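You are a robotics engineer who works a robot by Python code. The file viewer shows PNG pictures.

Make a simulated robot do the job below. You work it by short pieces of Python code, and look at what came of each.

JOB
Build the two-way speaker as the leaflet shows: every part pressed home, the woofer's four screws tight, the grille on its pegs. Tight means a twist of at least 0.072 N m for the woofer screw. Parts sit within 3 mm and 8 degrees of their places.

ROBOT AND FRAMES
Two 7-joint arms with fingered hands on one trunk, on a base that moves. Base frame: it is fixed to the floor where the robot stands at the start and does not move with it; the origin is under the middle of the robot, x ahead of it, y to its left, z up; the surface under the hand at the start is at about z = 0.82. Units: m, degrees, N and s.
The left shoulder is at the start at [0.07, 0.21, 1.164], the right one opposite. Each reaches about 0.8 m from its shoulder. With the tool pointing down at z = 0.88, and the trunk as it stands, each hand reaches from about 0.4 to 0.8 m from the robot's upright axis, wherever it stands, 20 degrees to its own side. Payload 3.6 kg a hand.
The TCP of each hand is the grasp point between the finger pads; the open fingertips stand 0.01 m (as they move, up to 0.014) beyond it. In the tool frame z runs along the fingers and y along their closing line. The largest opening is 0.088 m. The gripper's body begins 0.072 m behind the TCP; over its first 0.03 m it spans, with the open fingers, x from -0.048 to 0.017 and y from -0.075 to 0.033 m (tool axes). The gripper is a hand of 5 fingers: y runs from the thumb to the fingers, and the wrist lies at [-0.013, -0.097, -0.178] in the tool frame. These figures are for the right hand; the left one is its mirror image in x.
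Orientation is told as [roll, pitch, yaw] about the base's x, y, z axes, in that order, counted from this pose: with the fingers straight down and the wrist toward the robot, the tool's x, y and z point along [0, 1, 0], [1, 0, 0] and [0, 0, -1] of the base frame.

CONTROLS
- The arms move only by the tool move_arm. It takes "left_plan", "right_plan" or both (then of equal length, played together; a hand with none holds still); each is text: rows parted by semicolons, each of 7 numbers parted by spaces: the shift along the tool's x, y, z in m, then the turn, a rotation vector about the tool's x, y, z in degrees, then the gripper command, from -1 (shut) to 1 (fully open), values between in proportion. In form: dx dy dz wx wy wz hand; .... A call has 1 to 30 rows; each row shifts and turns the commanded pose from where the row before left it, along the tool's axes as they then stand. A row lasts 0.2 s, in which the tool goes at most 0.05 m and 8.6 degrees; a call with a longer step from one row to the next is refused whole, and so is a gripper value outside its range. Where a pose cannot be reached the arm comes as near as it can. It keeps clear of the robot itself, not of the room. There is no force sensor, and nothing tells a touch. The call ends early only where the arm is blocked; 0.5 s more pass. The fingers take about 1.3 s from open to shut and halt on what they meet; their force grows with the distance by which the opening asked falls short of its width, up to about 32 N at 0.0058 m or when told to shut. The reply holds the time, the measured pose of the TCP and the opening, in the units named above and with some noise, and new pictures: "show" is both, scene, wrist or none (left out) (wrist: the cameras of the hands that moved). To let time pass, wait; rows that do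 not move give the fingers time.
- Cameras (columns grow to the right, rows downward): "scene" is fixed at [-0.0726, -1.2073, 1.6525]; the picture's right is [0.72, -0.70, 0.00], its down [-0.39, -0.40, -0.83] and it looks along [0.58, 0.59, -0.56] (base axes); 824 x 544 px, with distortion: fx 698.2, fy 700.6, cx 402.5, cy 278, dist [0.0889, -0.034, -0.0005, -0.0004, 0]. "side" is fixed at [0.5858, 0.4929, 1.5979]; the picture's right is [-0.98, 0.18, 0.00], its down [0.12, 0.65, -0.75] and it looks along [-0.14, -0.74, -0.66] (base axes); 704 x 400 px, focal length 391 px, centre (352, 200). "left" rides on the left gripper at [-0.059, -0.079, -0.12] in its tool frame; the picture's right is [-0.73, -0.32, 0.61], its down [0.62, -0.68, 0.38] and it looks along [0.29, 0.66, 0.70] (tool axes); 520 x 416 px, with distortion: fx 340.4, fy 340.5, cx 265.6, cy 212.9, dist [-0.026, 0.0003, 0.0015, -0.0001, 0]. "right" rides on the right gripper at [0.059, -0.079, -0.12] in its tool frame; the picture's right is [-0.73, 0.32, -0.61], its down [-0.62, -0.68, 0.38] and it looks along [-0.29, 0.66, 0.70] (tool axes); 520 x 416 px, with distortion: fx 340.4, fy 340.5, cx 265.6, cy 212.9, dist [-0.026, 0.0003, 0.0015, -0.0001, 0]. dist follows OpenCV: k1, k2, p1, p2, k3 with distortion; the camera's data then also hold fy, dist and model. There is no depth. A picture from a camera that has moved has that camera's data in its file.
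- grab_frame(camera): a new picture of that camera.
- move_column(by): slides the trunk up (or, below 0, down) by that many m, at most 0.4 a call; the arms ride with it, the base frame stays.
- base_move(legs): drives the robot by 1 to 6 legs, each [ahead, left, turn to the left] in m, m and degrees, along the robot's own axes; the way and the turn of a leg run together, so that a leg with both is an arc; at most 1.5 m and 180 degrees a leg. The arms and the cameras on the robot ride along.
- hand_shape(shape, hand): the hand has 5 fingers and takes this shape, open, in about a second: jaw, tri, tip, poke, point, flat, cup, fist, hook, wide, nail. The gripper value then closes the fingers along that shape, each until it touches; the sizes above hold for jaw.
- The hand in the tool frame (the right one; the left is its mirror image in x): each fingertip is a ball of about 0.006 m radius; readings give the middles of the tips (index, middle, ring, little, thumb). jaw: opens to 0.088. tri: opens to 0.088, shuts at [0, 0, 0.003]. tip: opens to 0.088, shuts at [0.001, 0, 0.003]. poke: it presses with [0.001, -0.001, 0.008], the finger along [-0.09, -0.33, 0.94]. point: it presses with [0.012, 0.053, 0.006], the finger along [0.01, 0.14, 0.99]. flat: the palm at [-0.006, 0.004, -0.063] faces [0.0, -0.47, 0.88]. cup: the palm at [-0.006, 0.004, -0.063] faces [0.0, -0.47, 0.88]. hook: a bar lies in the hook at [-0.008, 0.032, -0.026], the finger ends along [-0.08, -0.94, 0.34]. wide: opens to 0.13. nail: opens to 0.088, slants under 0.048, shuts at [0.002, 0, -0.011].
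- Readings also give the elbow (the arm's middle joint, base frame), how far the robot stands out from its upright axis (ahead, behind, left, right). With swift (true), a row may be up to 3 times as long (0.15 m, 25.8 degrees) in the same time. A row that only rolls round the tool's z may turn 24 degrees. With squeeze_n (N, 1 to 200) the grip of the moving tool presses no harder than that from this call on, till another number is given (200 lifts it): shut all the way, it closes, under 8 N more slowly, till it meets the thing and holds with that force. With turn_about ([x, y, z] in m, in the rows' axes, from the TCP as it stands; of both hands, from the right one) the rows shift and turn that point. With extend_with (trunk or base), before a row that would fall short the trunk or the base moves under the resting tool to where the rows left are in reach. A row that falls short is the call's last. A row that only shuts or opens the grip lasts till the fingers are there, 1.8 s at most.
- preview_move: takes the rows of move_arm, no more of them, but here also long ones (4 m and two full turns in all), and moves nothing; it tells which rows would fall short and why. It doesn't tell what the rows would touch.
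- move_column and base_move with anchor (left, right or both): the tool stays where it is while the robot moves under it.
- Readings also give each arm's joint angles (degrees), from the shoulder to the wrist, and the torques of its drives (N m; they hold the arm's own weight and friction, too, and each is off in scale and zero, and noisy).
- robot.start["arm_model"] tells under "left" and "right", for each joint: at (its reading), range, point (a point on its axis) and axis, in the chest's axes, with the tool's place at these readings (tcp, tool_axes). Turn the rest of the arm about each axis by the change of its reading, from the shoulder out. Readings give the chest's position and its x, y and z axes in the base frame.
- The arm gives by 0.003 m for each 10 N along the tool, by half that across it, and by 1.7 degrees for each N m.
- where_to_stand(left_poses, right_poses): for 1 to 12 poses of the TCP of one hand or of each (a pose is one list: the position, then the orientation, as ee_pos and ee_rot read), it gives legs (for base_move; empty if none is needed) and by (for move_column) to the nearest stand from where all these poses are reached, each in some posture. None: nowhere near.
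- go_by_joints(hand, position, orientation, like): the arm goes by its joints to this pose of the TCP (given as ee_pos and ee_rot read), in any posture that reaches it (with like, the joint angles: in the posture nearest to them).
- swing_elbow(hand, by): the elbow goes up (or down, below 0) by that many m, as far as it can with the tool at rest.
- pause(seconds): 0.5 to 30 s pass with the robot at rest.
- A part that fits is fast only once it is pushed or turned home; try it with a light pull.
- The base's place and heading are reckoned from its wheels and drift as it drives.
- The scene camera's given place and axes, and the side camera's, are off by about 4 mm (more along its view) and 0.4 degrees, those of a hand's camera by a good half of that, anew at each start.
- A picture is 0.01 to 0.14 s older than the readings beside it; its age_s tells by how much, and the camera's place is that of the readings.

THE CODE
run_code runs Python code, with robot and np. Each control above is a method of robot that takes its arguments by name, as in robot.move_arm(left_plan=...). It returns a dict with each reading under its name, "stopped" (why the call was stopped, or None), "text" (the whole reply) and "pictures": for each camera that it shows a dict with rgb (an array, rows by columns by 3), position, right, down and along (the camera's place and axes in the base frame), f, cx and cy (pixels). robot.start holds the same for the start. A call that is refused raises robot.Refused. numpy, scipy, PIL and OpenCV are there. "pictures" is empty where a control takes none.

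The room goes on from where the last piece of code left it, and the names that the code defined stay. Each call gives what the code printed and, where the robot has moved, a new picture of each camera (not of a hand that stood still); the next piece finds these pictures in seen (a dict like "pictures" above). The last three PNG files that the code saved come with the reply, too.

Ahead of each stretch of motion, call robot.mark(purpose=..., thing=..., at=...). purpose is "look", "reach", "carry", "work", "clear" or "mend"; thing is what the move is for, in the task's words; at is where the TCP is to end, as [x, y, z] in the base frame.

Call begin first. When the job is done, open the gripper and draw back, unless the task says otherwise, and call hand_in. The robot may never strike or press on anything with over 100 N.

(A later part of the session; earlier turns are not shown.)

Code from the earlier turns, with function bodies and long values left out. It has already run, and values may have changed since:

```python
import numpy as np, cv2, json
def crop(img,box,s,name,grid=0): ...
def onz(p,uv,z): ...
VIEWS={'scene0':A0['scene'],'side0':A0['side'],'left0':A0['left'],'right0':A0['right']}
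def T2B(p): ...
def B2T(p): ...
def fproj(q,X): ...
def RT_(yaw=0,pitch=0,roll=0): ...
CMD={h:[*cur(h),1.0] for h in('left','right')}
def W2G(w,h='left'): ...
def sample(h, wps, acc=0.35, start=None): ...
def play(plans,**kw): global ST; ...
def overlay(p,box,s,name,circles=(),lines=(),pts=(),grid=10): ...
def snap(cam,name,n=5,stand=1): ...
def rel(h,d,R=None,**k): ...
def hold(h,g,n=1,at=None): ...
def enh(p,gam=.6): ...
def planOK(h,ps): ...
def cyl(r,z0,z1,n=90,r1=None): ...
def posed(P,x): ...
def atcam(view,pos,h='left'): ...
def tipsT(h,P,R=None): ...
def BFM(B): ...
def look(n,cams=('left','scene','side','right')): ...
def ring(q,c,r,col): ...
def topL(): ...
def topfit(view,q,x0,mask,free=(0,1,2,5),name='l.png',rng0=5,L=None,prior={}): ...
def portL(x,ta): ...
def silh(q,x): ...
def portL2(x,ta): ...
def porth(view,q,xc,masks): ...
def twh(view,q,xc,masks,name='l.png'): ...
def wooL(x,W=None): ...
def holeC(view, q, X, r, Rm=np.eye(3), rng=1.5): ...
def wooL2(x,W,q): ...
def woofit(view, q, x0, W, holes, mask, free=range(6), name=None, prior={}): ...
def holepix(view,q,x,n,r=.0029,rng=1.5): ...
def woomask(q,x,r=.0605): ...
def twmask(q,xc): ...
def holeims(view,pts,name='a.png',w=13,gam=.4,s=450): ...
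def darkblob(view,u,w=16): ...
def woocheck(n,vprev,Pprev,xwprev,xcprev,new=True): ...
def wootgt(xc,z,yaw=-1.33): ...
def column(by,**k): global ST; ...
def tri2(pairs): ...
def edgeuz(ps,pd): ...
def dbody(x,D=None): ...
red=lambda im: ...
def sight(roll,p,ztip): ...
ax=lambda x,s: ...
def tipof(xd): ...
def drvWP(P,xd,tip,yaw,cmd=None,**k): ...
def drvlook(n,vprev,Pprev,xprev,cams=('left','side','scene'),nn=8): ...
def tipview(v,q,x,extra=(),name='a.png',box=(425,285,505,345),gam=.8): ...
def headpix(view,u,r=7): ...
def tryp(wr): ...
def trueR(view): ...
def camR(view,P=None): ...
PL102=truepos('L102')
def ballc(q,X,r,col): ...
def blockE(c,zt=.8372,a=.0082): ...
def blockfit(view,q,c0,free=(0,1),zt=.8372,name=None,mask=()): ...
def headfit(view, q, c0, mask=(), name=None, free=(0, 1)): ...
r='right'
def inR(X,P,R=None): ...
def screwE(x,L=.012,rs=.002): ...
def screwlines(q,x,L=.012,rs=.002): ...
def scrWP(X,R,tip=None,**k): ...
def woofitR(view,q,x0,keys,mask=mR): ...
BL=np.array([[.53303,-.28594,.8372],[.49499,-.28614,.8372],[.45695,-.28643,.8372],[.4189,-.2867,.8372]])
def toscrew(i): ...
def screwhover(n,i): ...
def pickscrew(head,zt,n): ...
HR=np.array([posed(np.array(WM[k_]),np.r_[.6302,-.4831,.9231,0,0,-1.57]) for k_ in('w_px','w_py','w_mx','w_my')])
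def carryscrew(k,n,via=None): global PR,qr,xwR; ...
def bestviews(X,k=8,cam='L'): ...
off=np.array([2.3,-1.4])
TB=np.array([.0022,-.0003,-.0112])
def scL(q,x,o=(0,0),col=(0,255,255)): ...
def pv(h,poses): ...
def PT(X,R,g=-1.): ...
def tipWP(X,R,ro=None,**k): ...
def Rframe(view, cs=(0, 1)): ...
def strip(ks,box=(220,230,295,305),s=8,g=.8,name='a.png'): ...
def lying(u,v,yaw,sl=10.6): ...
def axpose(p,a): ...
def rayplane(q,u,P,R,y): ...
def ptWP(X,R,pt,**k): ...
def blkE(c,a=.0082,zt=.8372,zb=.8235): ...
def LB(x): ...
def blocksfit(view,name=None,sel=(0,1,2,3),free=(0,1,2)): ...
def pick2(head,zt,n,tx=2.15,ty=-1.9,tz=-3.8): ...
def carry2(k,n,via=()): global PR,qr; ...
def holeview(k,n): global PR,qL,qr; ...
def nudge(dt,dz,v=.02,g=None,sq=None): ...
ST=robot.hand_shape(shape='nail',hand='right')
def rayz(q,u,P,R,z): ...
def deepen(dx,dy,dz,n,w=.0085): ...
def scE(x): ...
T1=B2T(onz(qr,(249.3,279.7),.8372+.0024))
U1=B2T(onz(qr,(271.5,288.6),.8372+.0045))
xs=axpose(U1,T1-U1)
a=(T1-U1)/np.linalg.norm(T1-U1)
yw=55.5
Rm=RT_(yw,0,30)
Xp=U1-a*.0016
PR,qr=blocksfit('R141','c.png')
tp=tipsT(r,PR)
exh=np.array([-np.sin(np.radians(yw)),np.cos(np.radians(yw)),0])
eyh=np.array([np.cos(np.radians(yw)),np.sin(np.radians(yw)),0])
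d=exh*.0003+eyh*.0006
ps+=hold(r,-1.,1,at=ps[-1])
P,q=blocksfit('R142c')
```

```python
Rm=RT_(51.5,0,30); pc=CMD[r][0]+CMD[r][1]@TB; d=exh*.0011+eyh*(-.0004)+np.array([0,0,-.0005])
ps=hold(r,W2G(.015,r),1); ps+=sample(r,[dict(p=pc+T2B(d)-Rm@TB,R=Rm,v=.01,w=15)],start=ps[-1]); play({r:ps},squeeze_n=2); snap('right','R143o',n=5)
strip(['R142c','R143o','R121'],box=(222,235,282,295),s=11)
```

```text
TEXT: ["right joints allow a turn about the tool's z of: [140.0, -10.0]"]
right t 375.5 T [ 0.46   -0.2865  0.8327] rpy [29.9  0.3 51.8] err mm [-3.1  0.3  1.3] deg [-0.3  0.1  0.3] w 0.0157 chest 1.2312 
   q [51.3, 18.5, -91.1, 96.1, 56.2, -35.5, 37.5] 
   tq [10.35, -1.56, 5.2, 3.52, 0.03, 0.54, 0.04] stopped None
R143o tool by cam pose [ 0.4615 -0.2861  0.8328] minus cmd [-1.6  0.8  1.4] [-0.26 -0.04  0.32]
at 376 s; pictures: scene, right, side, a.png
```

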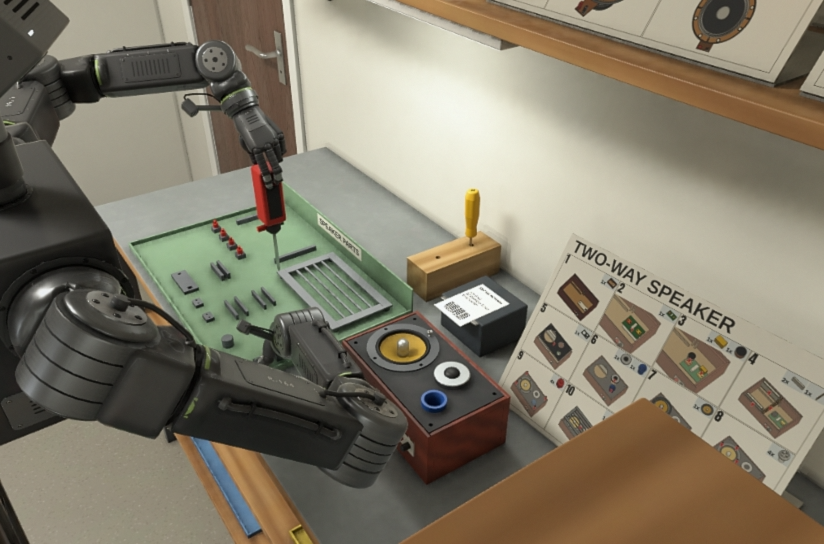

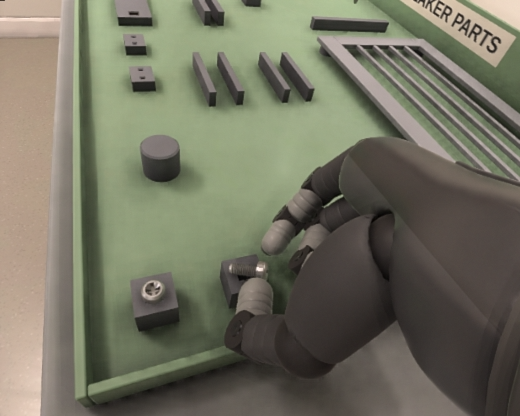

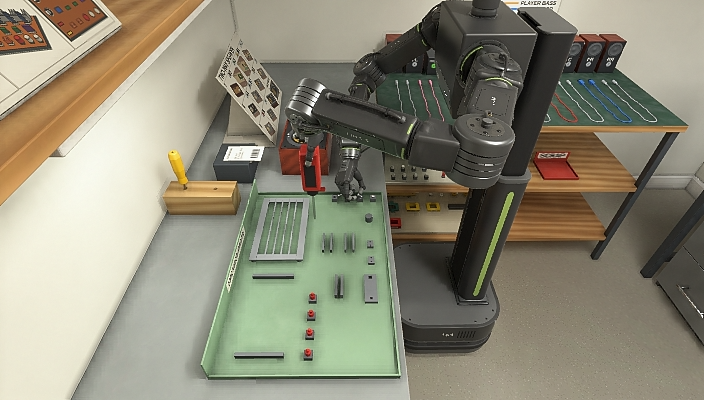

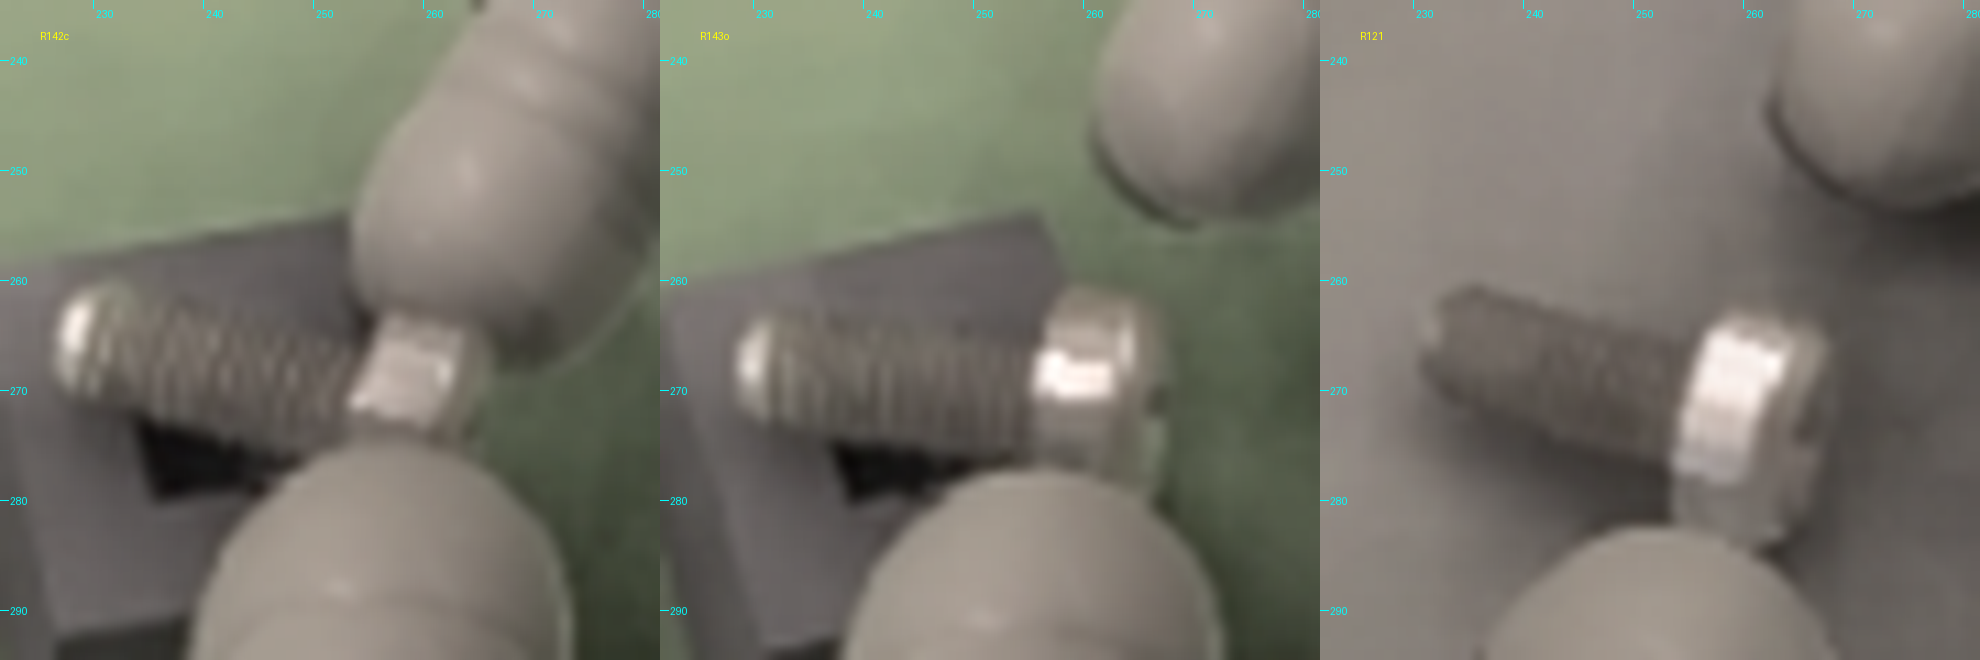

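```python
play({r:hold(r,-1.,1)},squeeze_n=2); snap('right','R143c',n=5); print(ST['right_fingertips'][0],ST['right_fingertips'][4])
strip(['R143o','R143c','R122c'],box=(222,235,282,295),s=11)
```

```text
TEXT: ["right joints allow a turn about the tool's z of: [140.0, -10.0]"]
right t 376.8 T [ 0.4603 -0.2866  0.8326] rpy [29.9  0.4 51.8] err mm [-2.9  0.2  1.2] deg [-0.4  0.2  0.3] w 0.0059 chest 1.2312 
   q [51.3, 18.4, -91.1, 96.1, 56.3, -35.5, 37.5] 
   tq [10.13, -1.4, 4.44, 3.49, 0.13, 0.41, -0.01] stopped None
R143c tool by cam pose [ 0.4617 -0.2862  0.8327] minus cmd [-1.5  0.7  1.3] [-0.27 -0.02  0.33]
[0.0032, 0.0057, -0.0107] [0.002, -0.0139, -0.0116]
at 377 s; pictures: scene, right, side, a.png
```

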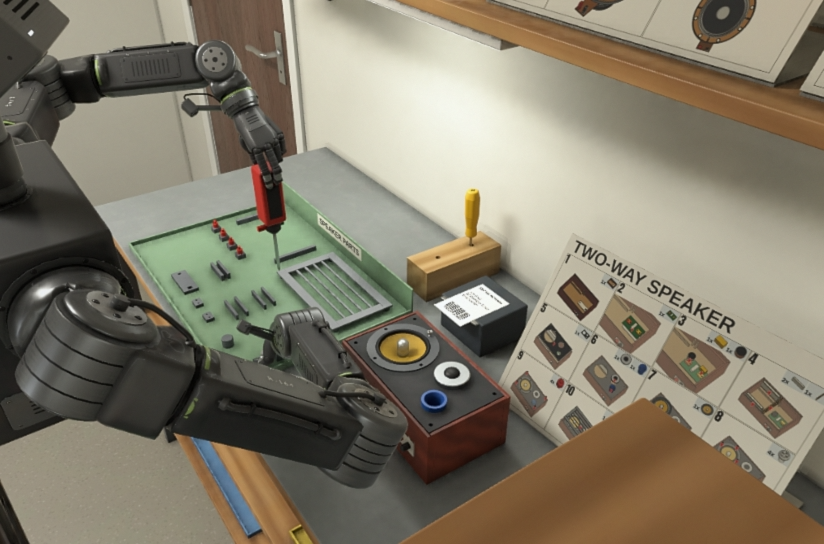

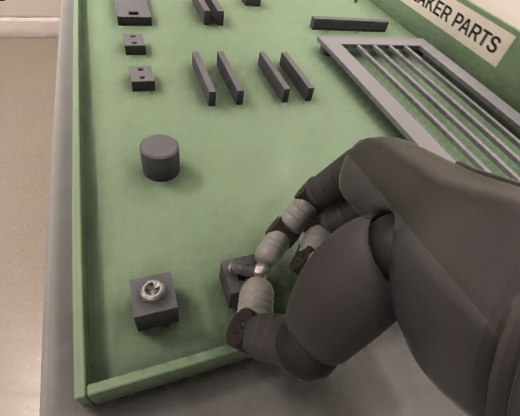

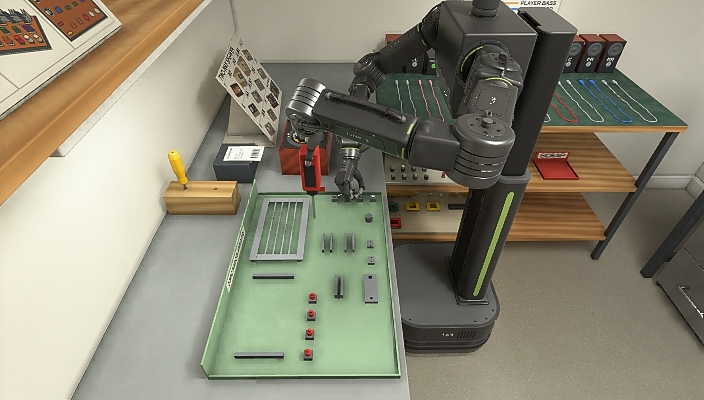

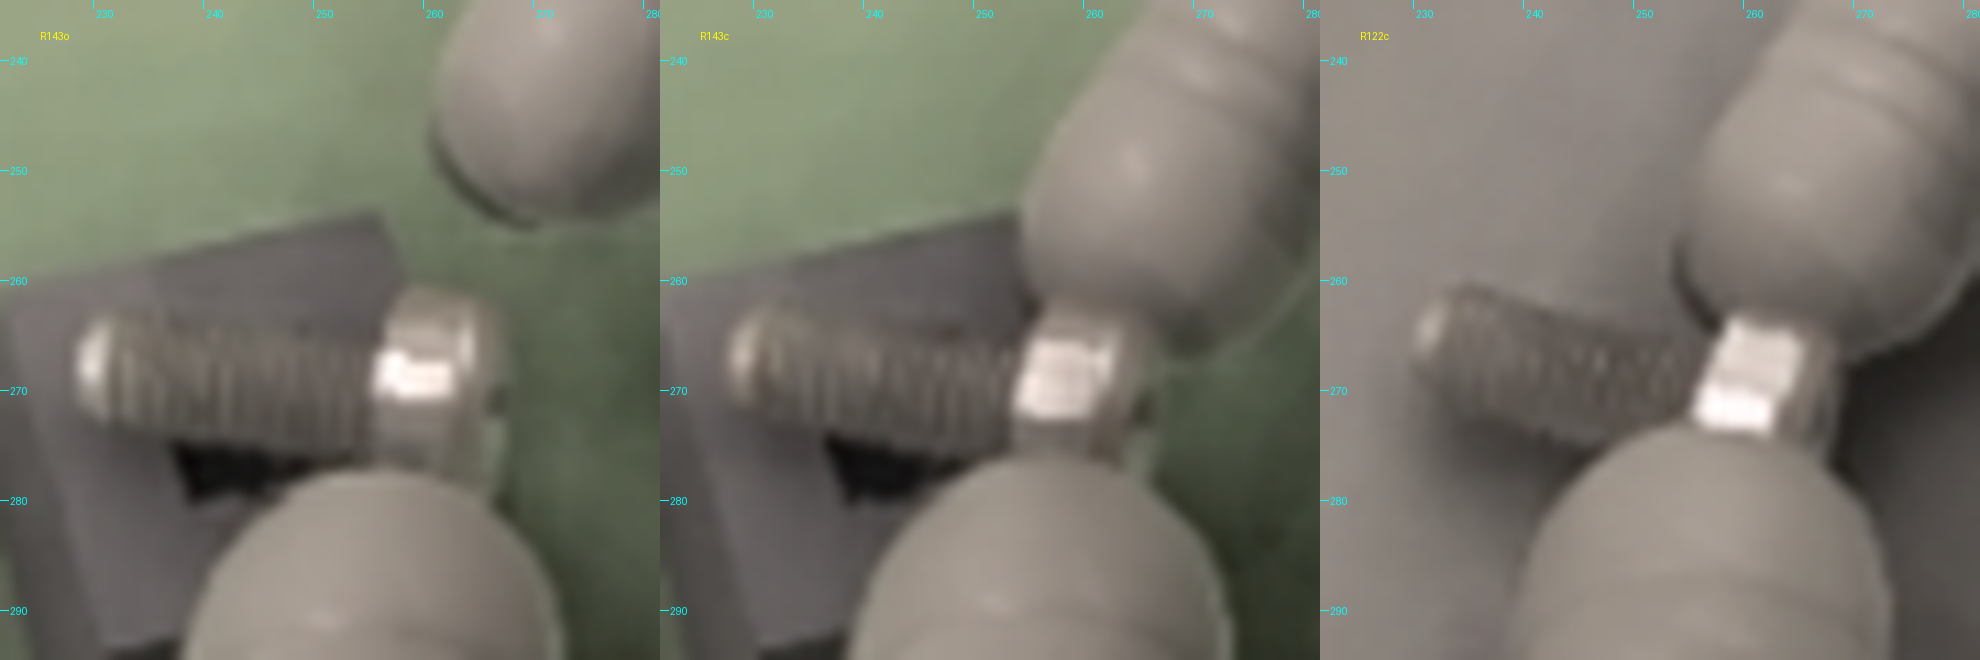

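```python
PR,qr=blocksfit('R143c'); R_=CMD[r][1]
T1=B2T(onz(qr,(228.6,267.3),.8372+.0024)); U1=B2T(onz(qr,(255.8,271.6),.8372+.0045)); print((T1-BL[2])*1000,(U1-BL[2])*1000,np.linalg.norm(T1-U1))
Ut=inR(U1,PR); Tt=inR(T1,PR); at=(Tt-Ut)/np.linalg.norm(Tt-Ut); print(Ut,Tt,at)
for nm,u,y in(('index',(267.7,253),.0062),('thumb',(255.3,292.3),-.013)):
    c=rayplane(qr,u,PR,R_,y)*1000; s=-(c-Ut)@at; w=c-Ut+s*at; print(nm,c,'axial from underside',s,'radial',np.linalg.norm(w),w)
overlay(enh(VIEWS['R143c'],.8),(222,235,285,312),13,'a.png',lines=scL(qr,axpose(U1,T1-U1)),circles=[((267.7,253),13.5,(255,255,0)),((255.3,292.3),16.7,(255,255,0))],grid=5)
```

```text
edgefit [-0.5   0.47 -0.55] n 197 med 0.09 sd [0.07 0.26 0.52]
[-6.24    2.5712  2.4   ] [ 3.8107 -3.3686  4.5   ] 0.011862049539180962
[ 3.1438 -2.7391 -8.0124] [12.108  -4.3474 -0.4121] [ 0.7557 -0.1356  0.6407]
index [  3.1001   6.2    -11.5496] axial from underside 3.511342313990808 radial 8.949419939324148 [ 2.6098  8.4631 -1.2874]
thumb [  1.4738 -13.     -11.4985] axial from underside 2.1045496563748585 radial 10.76095411324841 [ -0.0796 -10.5462  -2.1377]
at 377 s; pictures: a.png
```

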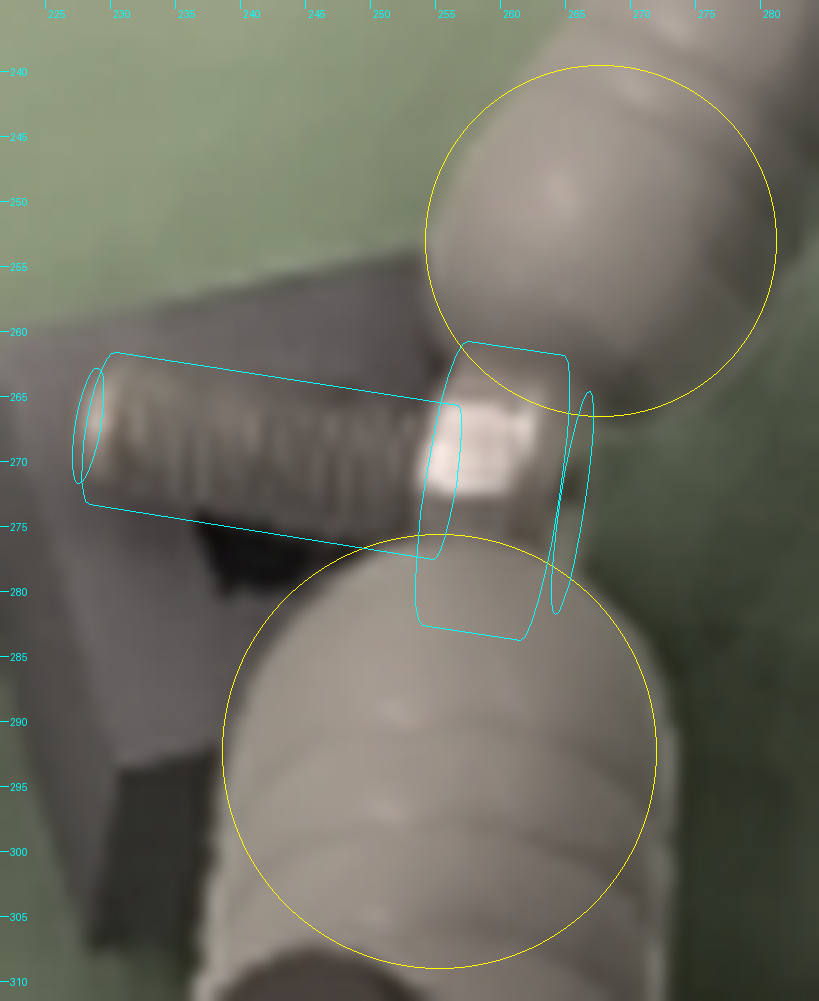

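```python
ah=(T1-U1)*[1,1,0]; ah/=np.linalg.norm(ah); print(np.degrees(np.arctan2(-ah[0],ah[1])))
Rm=RT_(55,0,30); pc=CMD[r][0]+CMD[r][1]@TB; d=ah*.0018+eyh*(-.0005)
ps=hold(r,W2G(.014,r),1); ps+=sample(r,[dict(p=pc+T2B(d)-Rm@TB,R=Rm,v=.01,w=15)],start=ps[-1]); ps+=hold(r,-1.,1,at=ps[-1]); play({r:ps},squeeze_n=2); snap('right','R144c',n=5)
print(ST['right_fingertips'][0],ST['right_fingertips'][4]); PR,qr=blocksfit('R144c'); R_=CMD[r][1]
strip(['R143c','R144c','R122c'],box=(222,235,282,312),s=11)
```

```text
59.41793419791269
TEXT: ["right joints allow a turn about the tool's z of: [130.0, -10.0]"]
right t 380.0 T [ 0.4597 -0.2863  0.8338] rpy [29.9  0.1 54.9] err mm [-1.4  0.2  2.4] deg [-0.1 -0.  -0.1] w 0.0067 chest 1.2312 
   q [52.9, 18.0, -92.5, 94.8, 61.9, -34.3, 31.7] 
   tq [9.39, -1.08, 4.11, 3.6, 0.12, 0.28, 0.0] stopped None
R144c tool by cam pose [ 0.46   -0.2858  0.8324] minus cmd [-1.1  0.7  1. ] [-0.11 -0.13 -0.08]
[0.0032, 0.0057, -0.0107] [0.002, -0.0128, -0.0127]
edgefit [-0.77  0.41 -0.41] n 191 med 0.12 sd [0.07 0.29 0.57]
at 380 s; pictures: scene, right, side, a.png
```

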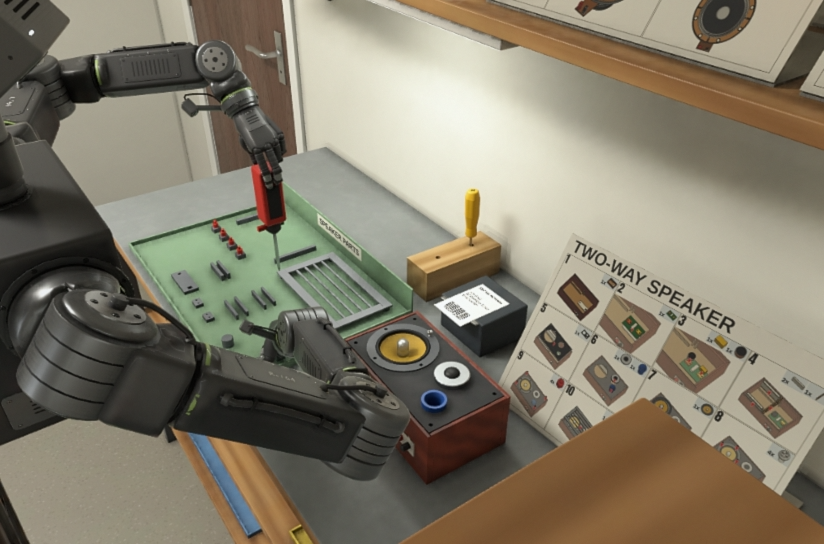

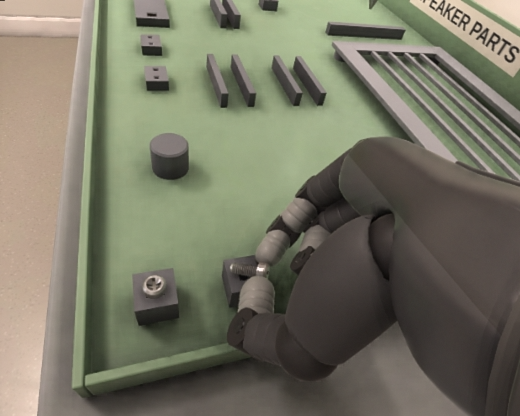

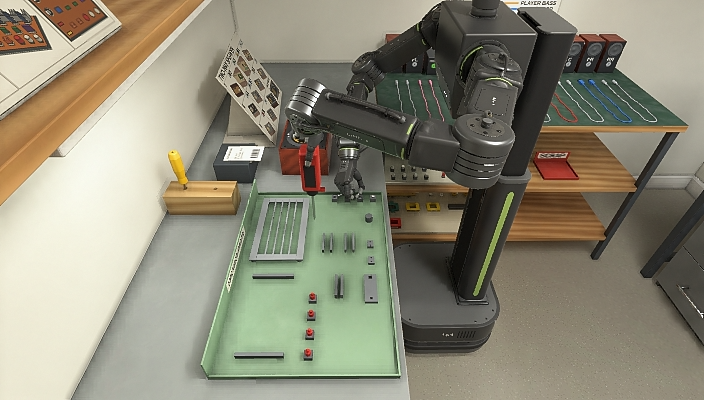

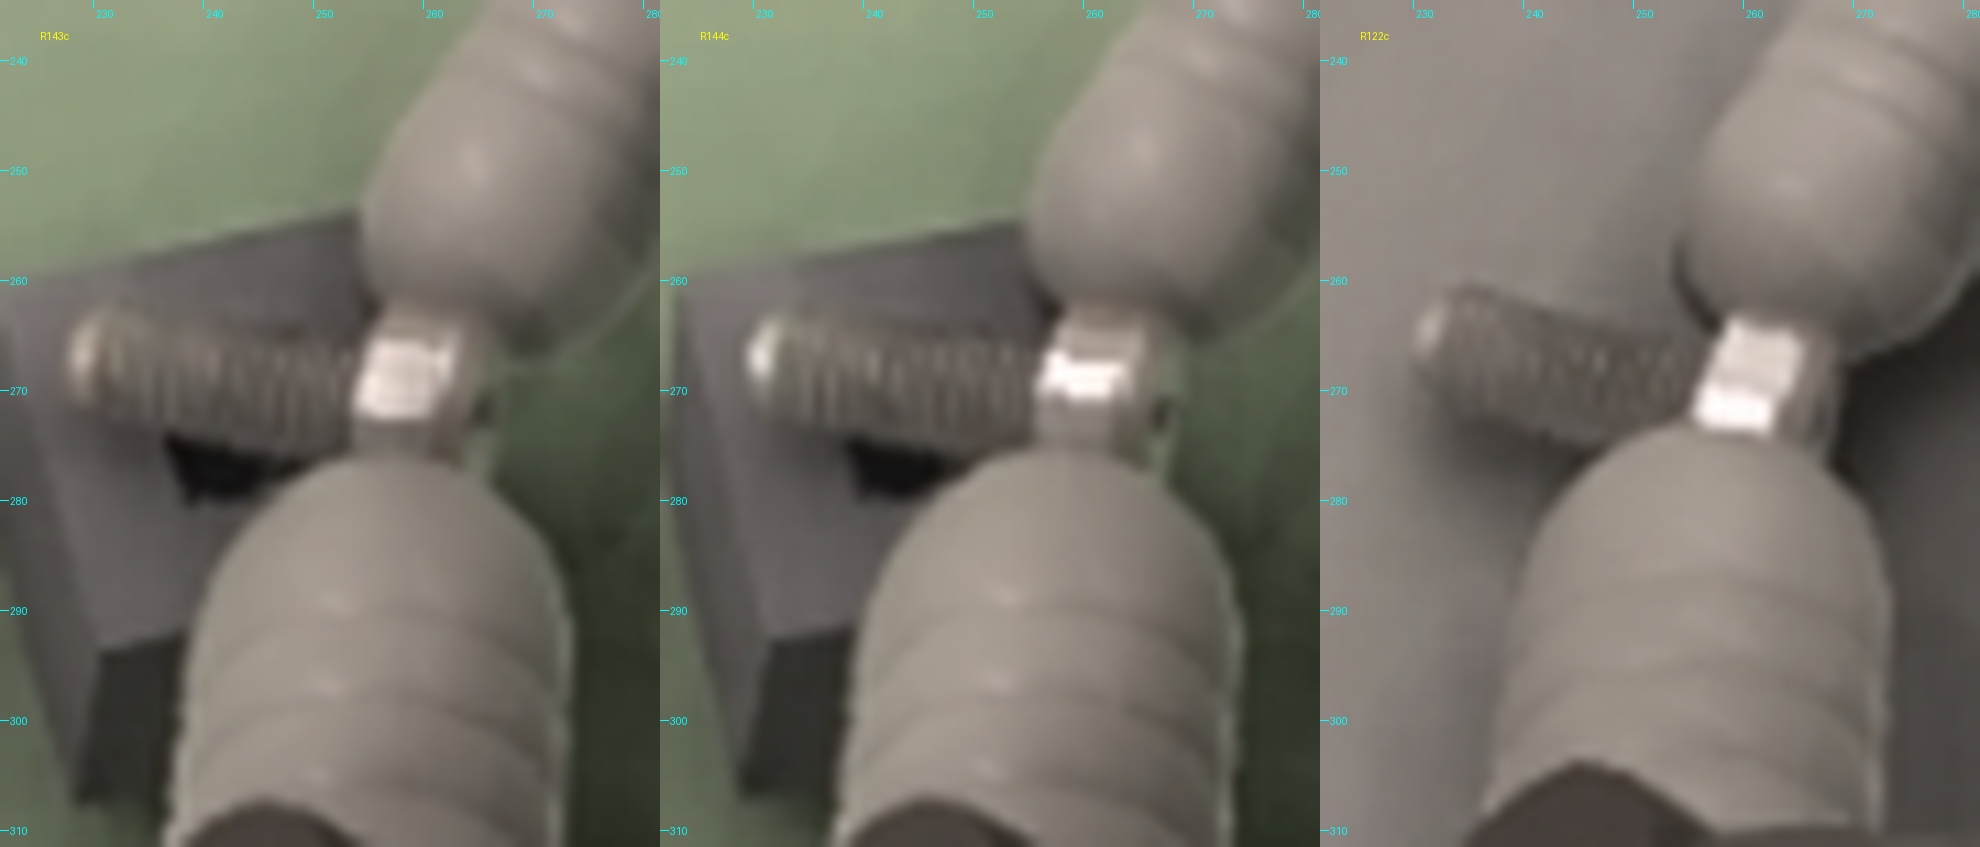

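```python
robot.mark(purpose='carry',thing='woofer screw',at=list(CMD[r][0]+[0,0,.008]))
play({r:sample(r,[rel(r,[0,0,.008],v=.02)])},squeeze_n=2); look(144,('right','left')); print(ST['right_fingertips'][0],ST['right_fingertips'][4])
strip(['R144c','R144'],box=(222,235,282,300),s=13); crop(enh(VIEWS['L144'],.8),(430,95,500,165),14,'b.png',5)
```

```text
TEXT: ["right joints allow a turn about the tool's z of: [130.0, -10.0]"]
right t 381.0 T [ 0.4583 -0.2848  0.84  ] rpy [29.9  0.1 54.9] err mm [-2.8  1.7  0.6] deg [-0.1 -0.  -0.1] w 0.0041 chest 1.2308 
   q [54.3, 18.1, -93.3, 96.0, 61.5, -34.4, 33.7] 
   tq [11.29, -1.97, 5.5, 3.53, 0.19, 0.49, 0.04] stopped None
L144 tool by cam pose [ 0.5756 -0.1325  1.0961] minus cmd [ 0.7  2.  -1.5] [-0.22 -0.26  0.19]
R144 tool by cam pose [ 0.4599 -0.2848  0.8405] minus cmd [-1.3  1.8  1.1] [-0.1  -0.2  -0.16]
[0.0035, 0.0058, -0.0105] [0.002, -0.0128, -0.0127]
at 381 s; pictures: scene, right, side, a.png, b.png
```

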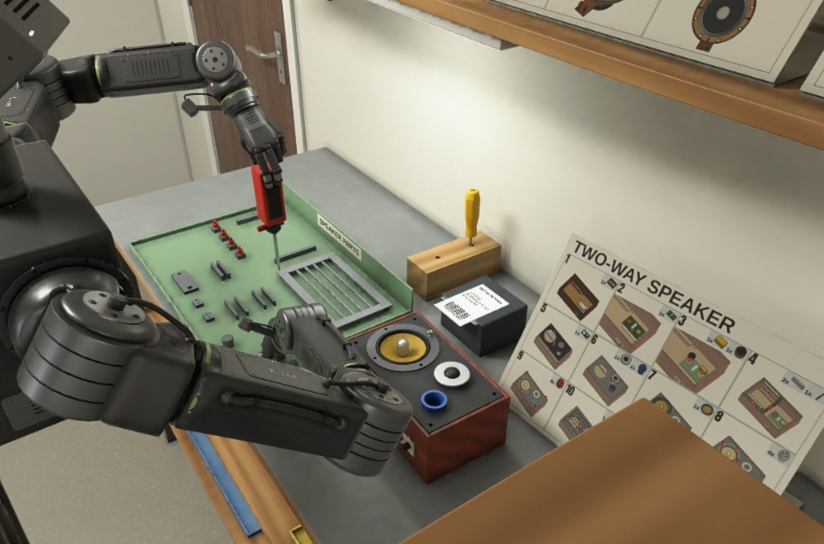

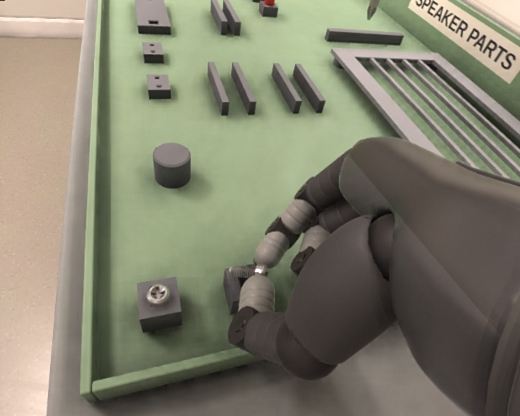

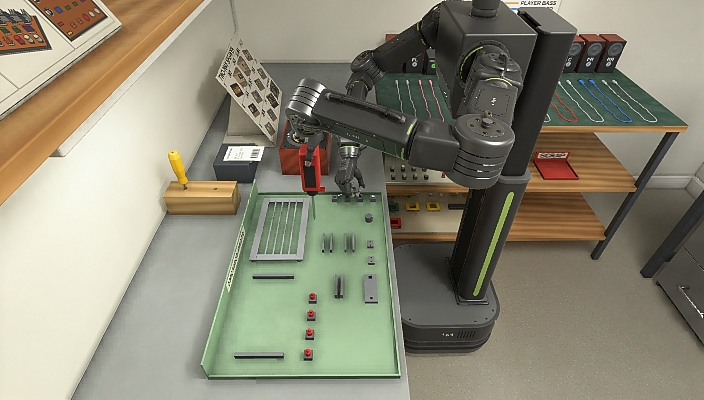

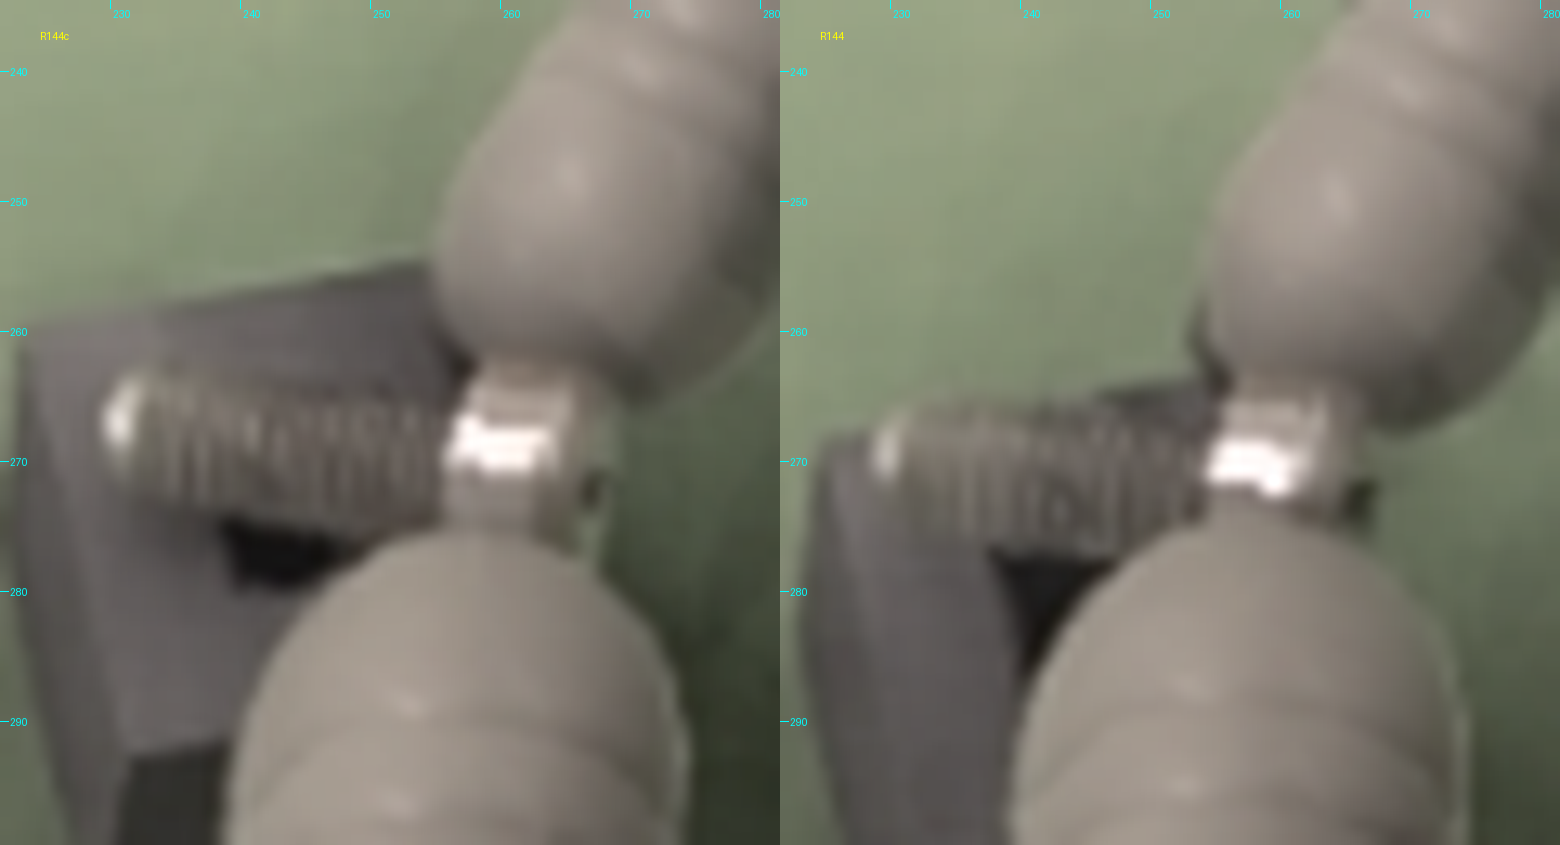

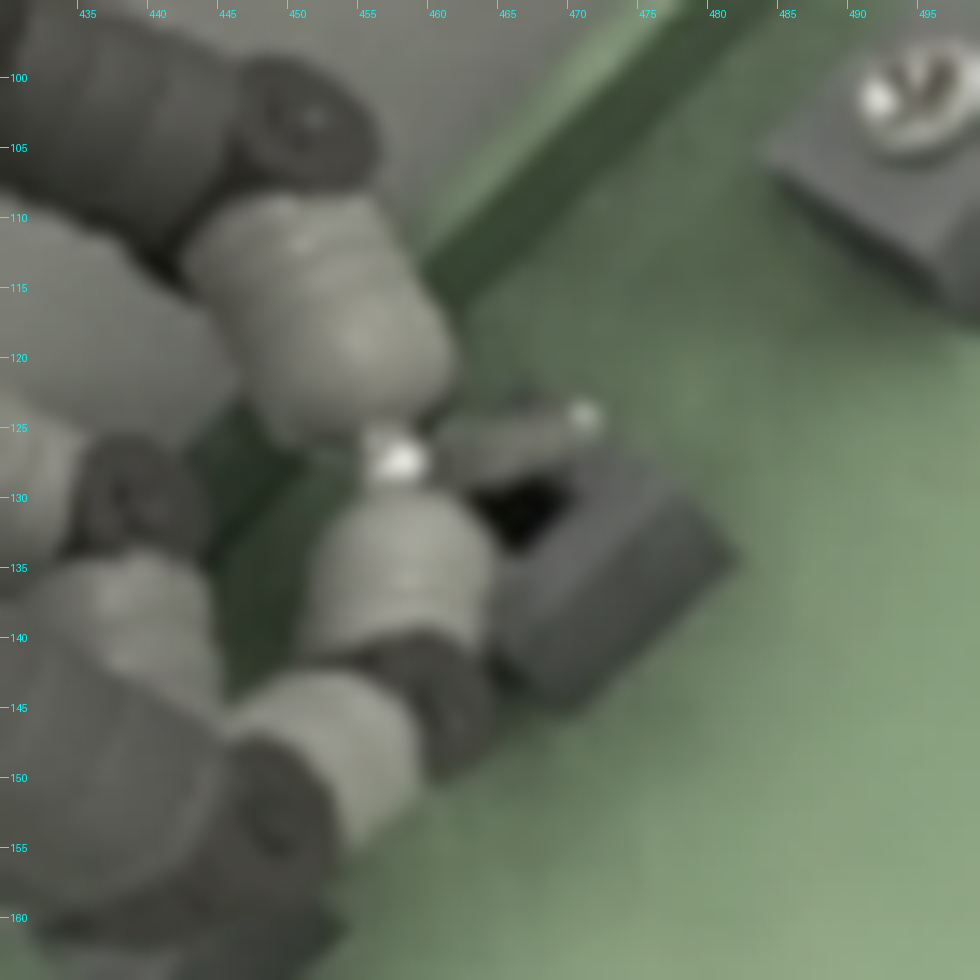

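```python
Ri=RT_(60,0,-40)
robot.mark(purpose='carry',thing='woofer screw',at=list(tipWP(HR[3]+[0,0,.018],Ri)['p']))
ps=sample(r,[tipWP([.472,-.318,.860],RT_(56,0,12),b=.015,w=40),tipWP([.515,-.43,.853],Ri,w=40)],acc=.3); print(len(ps),[np.round(B2T(p[0]+p[1]@TB),3).tolist() for p in ps])
if planOK(r,ps): play({r:ps},squeeze_n=2)
look(145,('right',)); print(ST['right_fingertips'][0],ST['right_fingertips'][4])
strip(['R144','R145','R123'],box=(218,240,278,300),s=11,g=.7)
```

```text
13 [[0.465, -0.291, 0.851], [0.466, -0.295, 0.852], [0.469, -0.304, 0.855], [0.473, -0.315, 0.857], [0.479, -0.33, 0.859], [0.485, -0.347, 0.858], [0.491, -0.364, 0.857], [0.498, -0.38, 0.856], [0.504, -0.397, 0.855], [0.51, -0.412, 0.854], [0.514, -0.422, 0.853], [0.516, -0.429, 0.852], [0.517, -0.431, 0.852]]
TEXT: ["right joints allow a turn about the tool's z of: [90.0, -160.0]"]
right t 384.1 T [ 0.5217 -0.4343  0.8459] rpy [-40.    0.2  60.3] err mm [-3.5  0.7  1.1] deg [-0.2  0.1  0.3] w 0.0037 chest 1.2313 
   q [58.5, 26.2, -109.1, 118.2, -5.3, -76.7, 41.1] 
   tq [10.01, -0.83, 4.54, 3.61, -0.54, -0.08, 0.06] stopped None
R145 tool by cam pose [ 0.5218 -0.4336  0.8456] minus cmd [-3.3  1.4  0.7] [-0.32 -0.04  0.21]
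[0.0029, 0.005, -0.01] [0.0019, -0.0119, -0.0112]
at 384 s; pictures: scene, right, side, a.png
```

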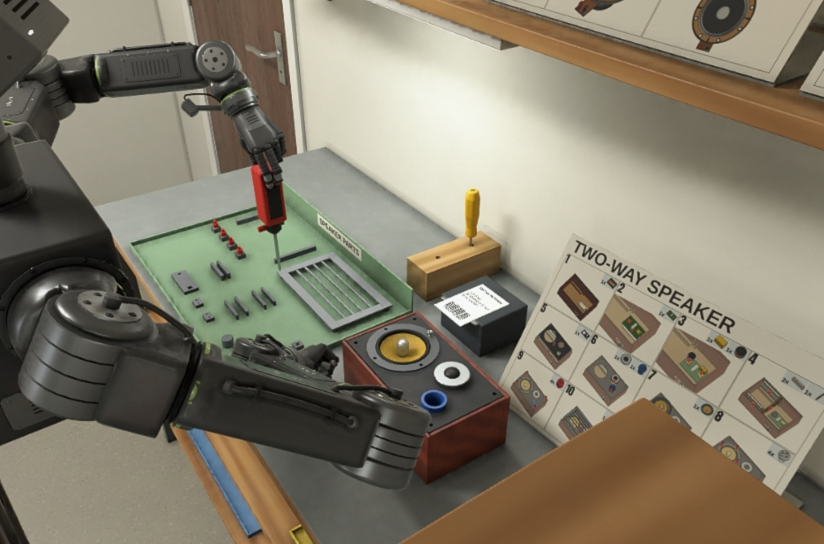

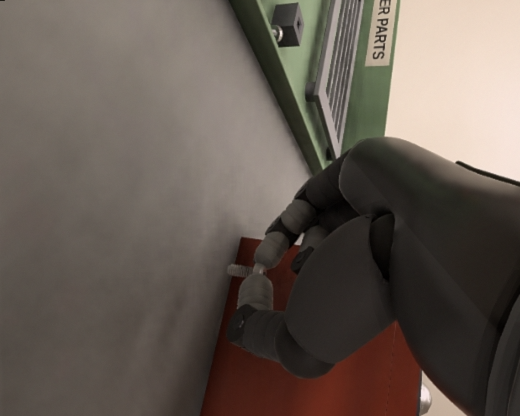

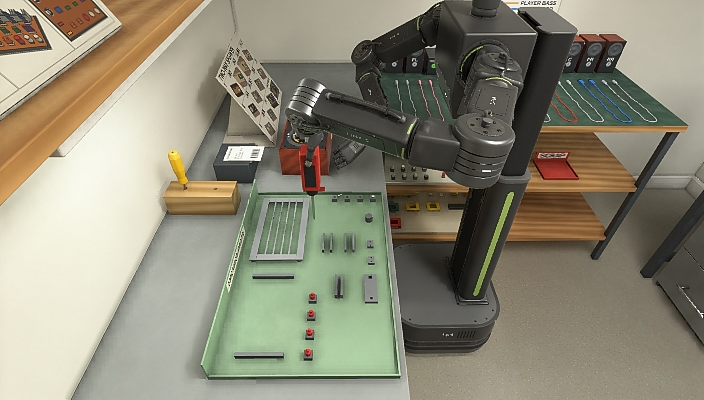

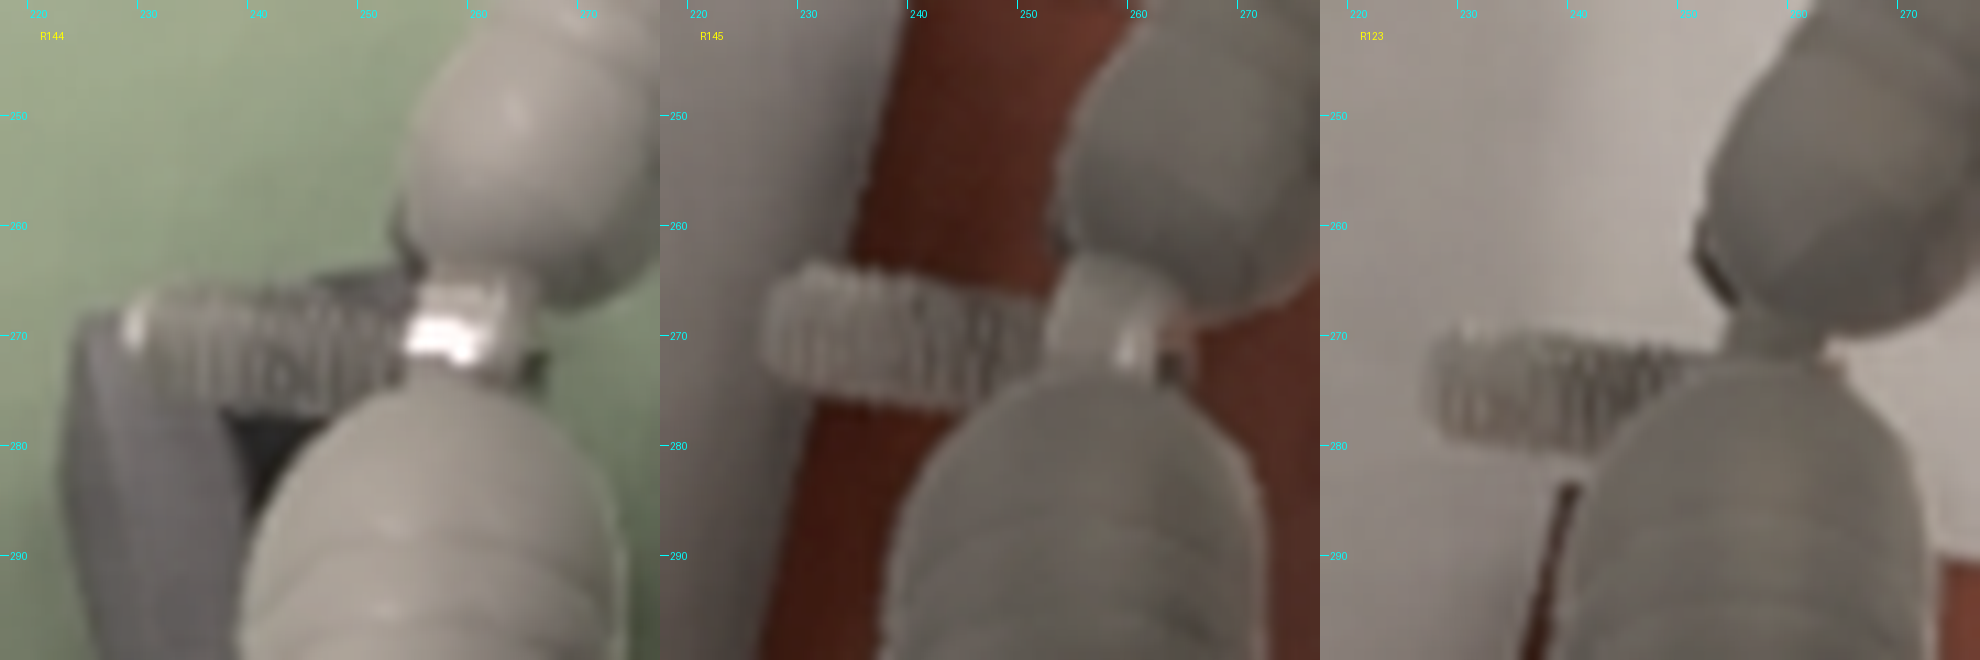

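```python
PR,qr=camR('R145'); R_=CMD[r][1]
Uu=rayplane(qr,(254,272.8),PR,R_,-.0031); Tt=rayplane(qr,(226.8,269.3),PR,R_,-.0043); ax_=(Tt-Uu)/np.linalg.norm(Tt-Uu); print(Uu*1000,Tt*1000,np.linalg.norm(Tt-Uu),B2T(R_@ax_))
Rj=RT_(56,-3,-43); print(B2T(Rj@ax_)); RO2=np.array([-.0025,.001,.001]); k=3
wr=[ptWP([.535,-.47,.928],Rj,Tt,v=.12,b=.025),ptWP([.565,-.525,.941],Rj,Tt,v=.15,b=.025),ptWP(HR[k]+[-.004,0,.012],Rj,Tt,v=.15,b=.006),ptWP(HR[k]+[0,0,.005],Rj,Tt,v=.04)]
ps=sample(r,wr,acc=.25); print(len(ps),[np.round(B2T(p[0]+p[1]@Tt),3).tolist() for p in ps]); print(planOK(r,ps))
```

```text
[ 3.2176 -3.1    -7.0163] [11.5956 -4.3     1.8174] 0.012233787607603039 [-0.1014 -0.0547 -0.9933]
[-0.0326 -0.0333 -0.9989]
12 [[0.517, -0.437, 0.84], [0.52, -0.442, 0.853], [0.525, -0.449, 0.873], [0.53, -0.458, 0.893], [0.535, -0.467, 0.914], [0.544, -0.483, 0.929], [0.557, -0.507, 0.936], [0.578, -0.526, 0.938], [0.604, -0.533, 0.936], [0.621, -0.536, 0.935], [0.629, -0.537, 0.931], [0.631, -0.537, 0.927]]
True
at 384 s; pictures: scene, side
```

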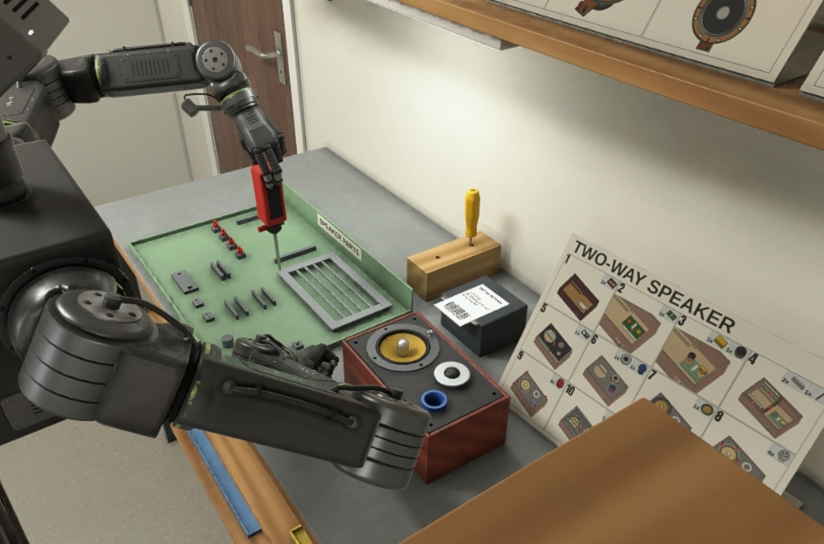

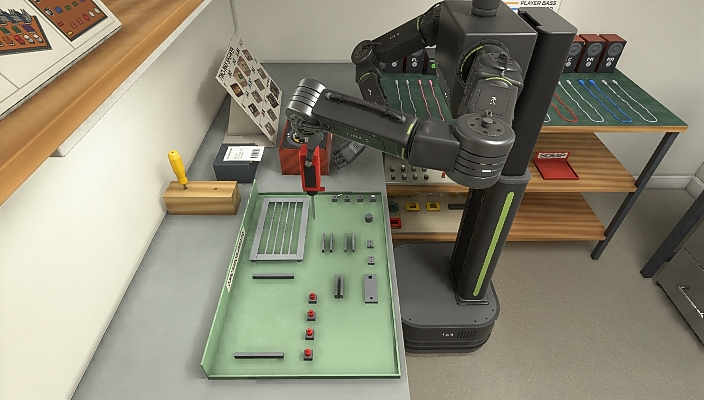

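```python
import inspect
print([np.round(B2T(p[0]),3).tolist() for p in ps])
robot.mark(purpose='carry',thing='woofer screw',at=list(ps[-1][0]))
play({r:ps},squeeze_n=1.2)
look(146,('right','left')); PR,qr=camR('R146')
Xt=B2T(T2B(PR)+CMD[r][1]@Tt); print(PR,Xt,HR[3],inR(HR[3],PR))
overlay(enh(VIEWS['R146'],.7),(190,245,280,320),12,'a.png',lines=[ring(qr,HR[3],.0029,(255,0,0))],grid=5)
qL=atcam('L146',PL102); u=(fproj(qL,T2B(HR[3]))[0]+off).astype(int); b=(u[0]-28,u[1]-20,u[0]+17,u[1]+14); print(b,fproj(qL,T2B(HR[3]))[0]+off)
crop(enh(VIEWS['L146'],.8),b,22,'b.png',5)
```

```text
[[0.526, -0.437, 0.849], [0.529, -0.442, 0.862], [0.533, -0.45, 0.882], [0.538, -0.458, 0.903], [0.543, -0.468, 0.923], [0.552, -0.484, 0.938], [0.565, -0.508, 0.945], [0.586, -0.527, 0.948], [0.612, -0.534, 0.946], [0.629, -0.537, 0.944], [0.637, -0.538, 0.94], [0.639, -0.538, 0.937]]
TEXT: ["right joints allow a turn about the tool's z of: [100.0, -160.0]"]
right t 386.9 T [ 0.638  -0.5373  0.9381] rpy [-43.1  -3.   55.9] err mm [-1.4  0.7  1.6] deg [-0.1 -0.1 -0.1] w 0.0037 chest 1.2313 
   q [41.9, 42.4, -65.9, 119.2, 7.0, -63.7, 7.4] 
   tq [9.2, 2.04, 5.25, 3.35, -0.52, 0.43, 0.02] stopped None
L146 tool by cam pose [ 0.5756 -0.1327  1.0962] minus cmd [ 0.7  1.8 -1.4] [-0.21 -0.28  0.2 ]
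R146 tool by cam pose [ 0.6372 -0.5367  0.9385] minus cmd [-2.2  1.3  1.9] [-0.03 -0.07 -0.16]
[ 0.6376 -0.537   0.9383] [ 0.6295 -0.5361  0.9288] [ 0.6287 -0.5361  0.9231] [15.9198 -5.0051  5.5847]
(np.int64(220), np.int64(94), np.int64(265), np.int64(128)) [248.6685 114.3355]
at 387 s; pictures: scene, right, side, a.png, b.png
```

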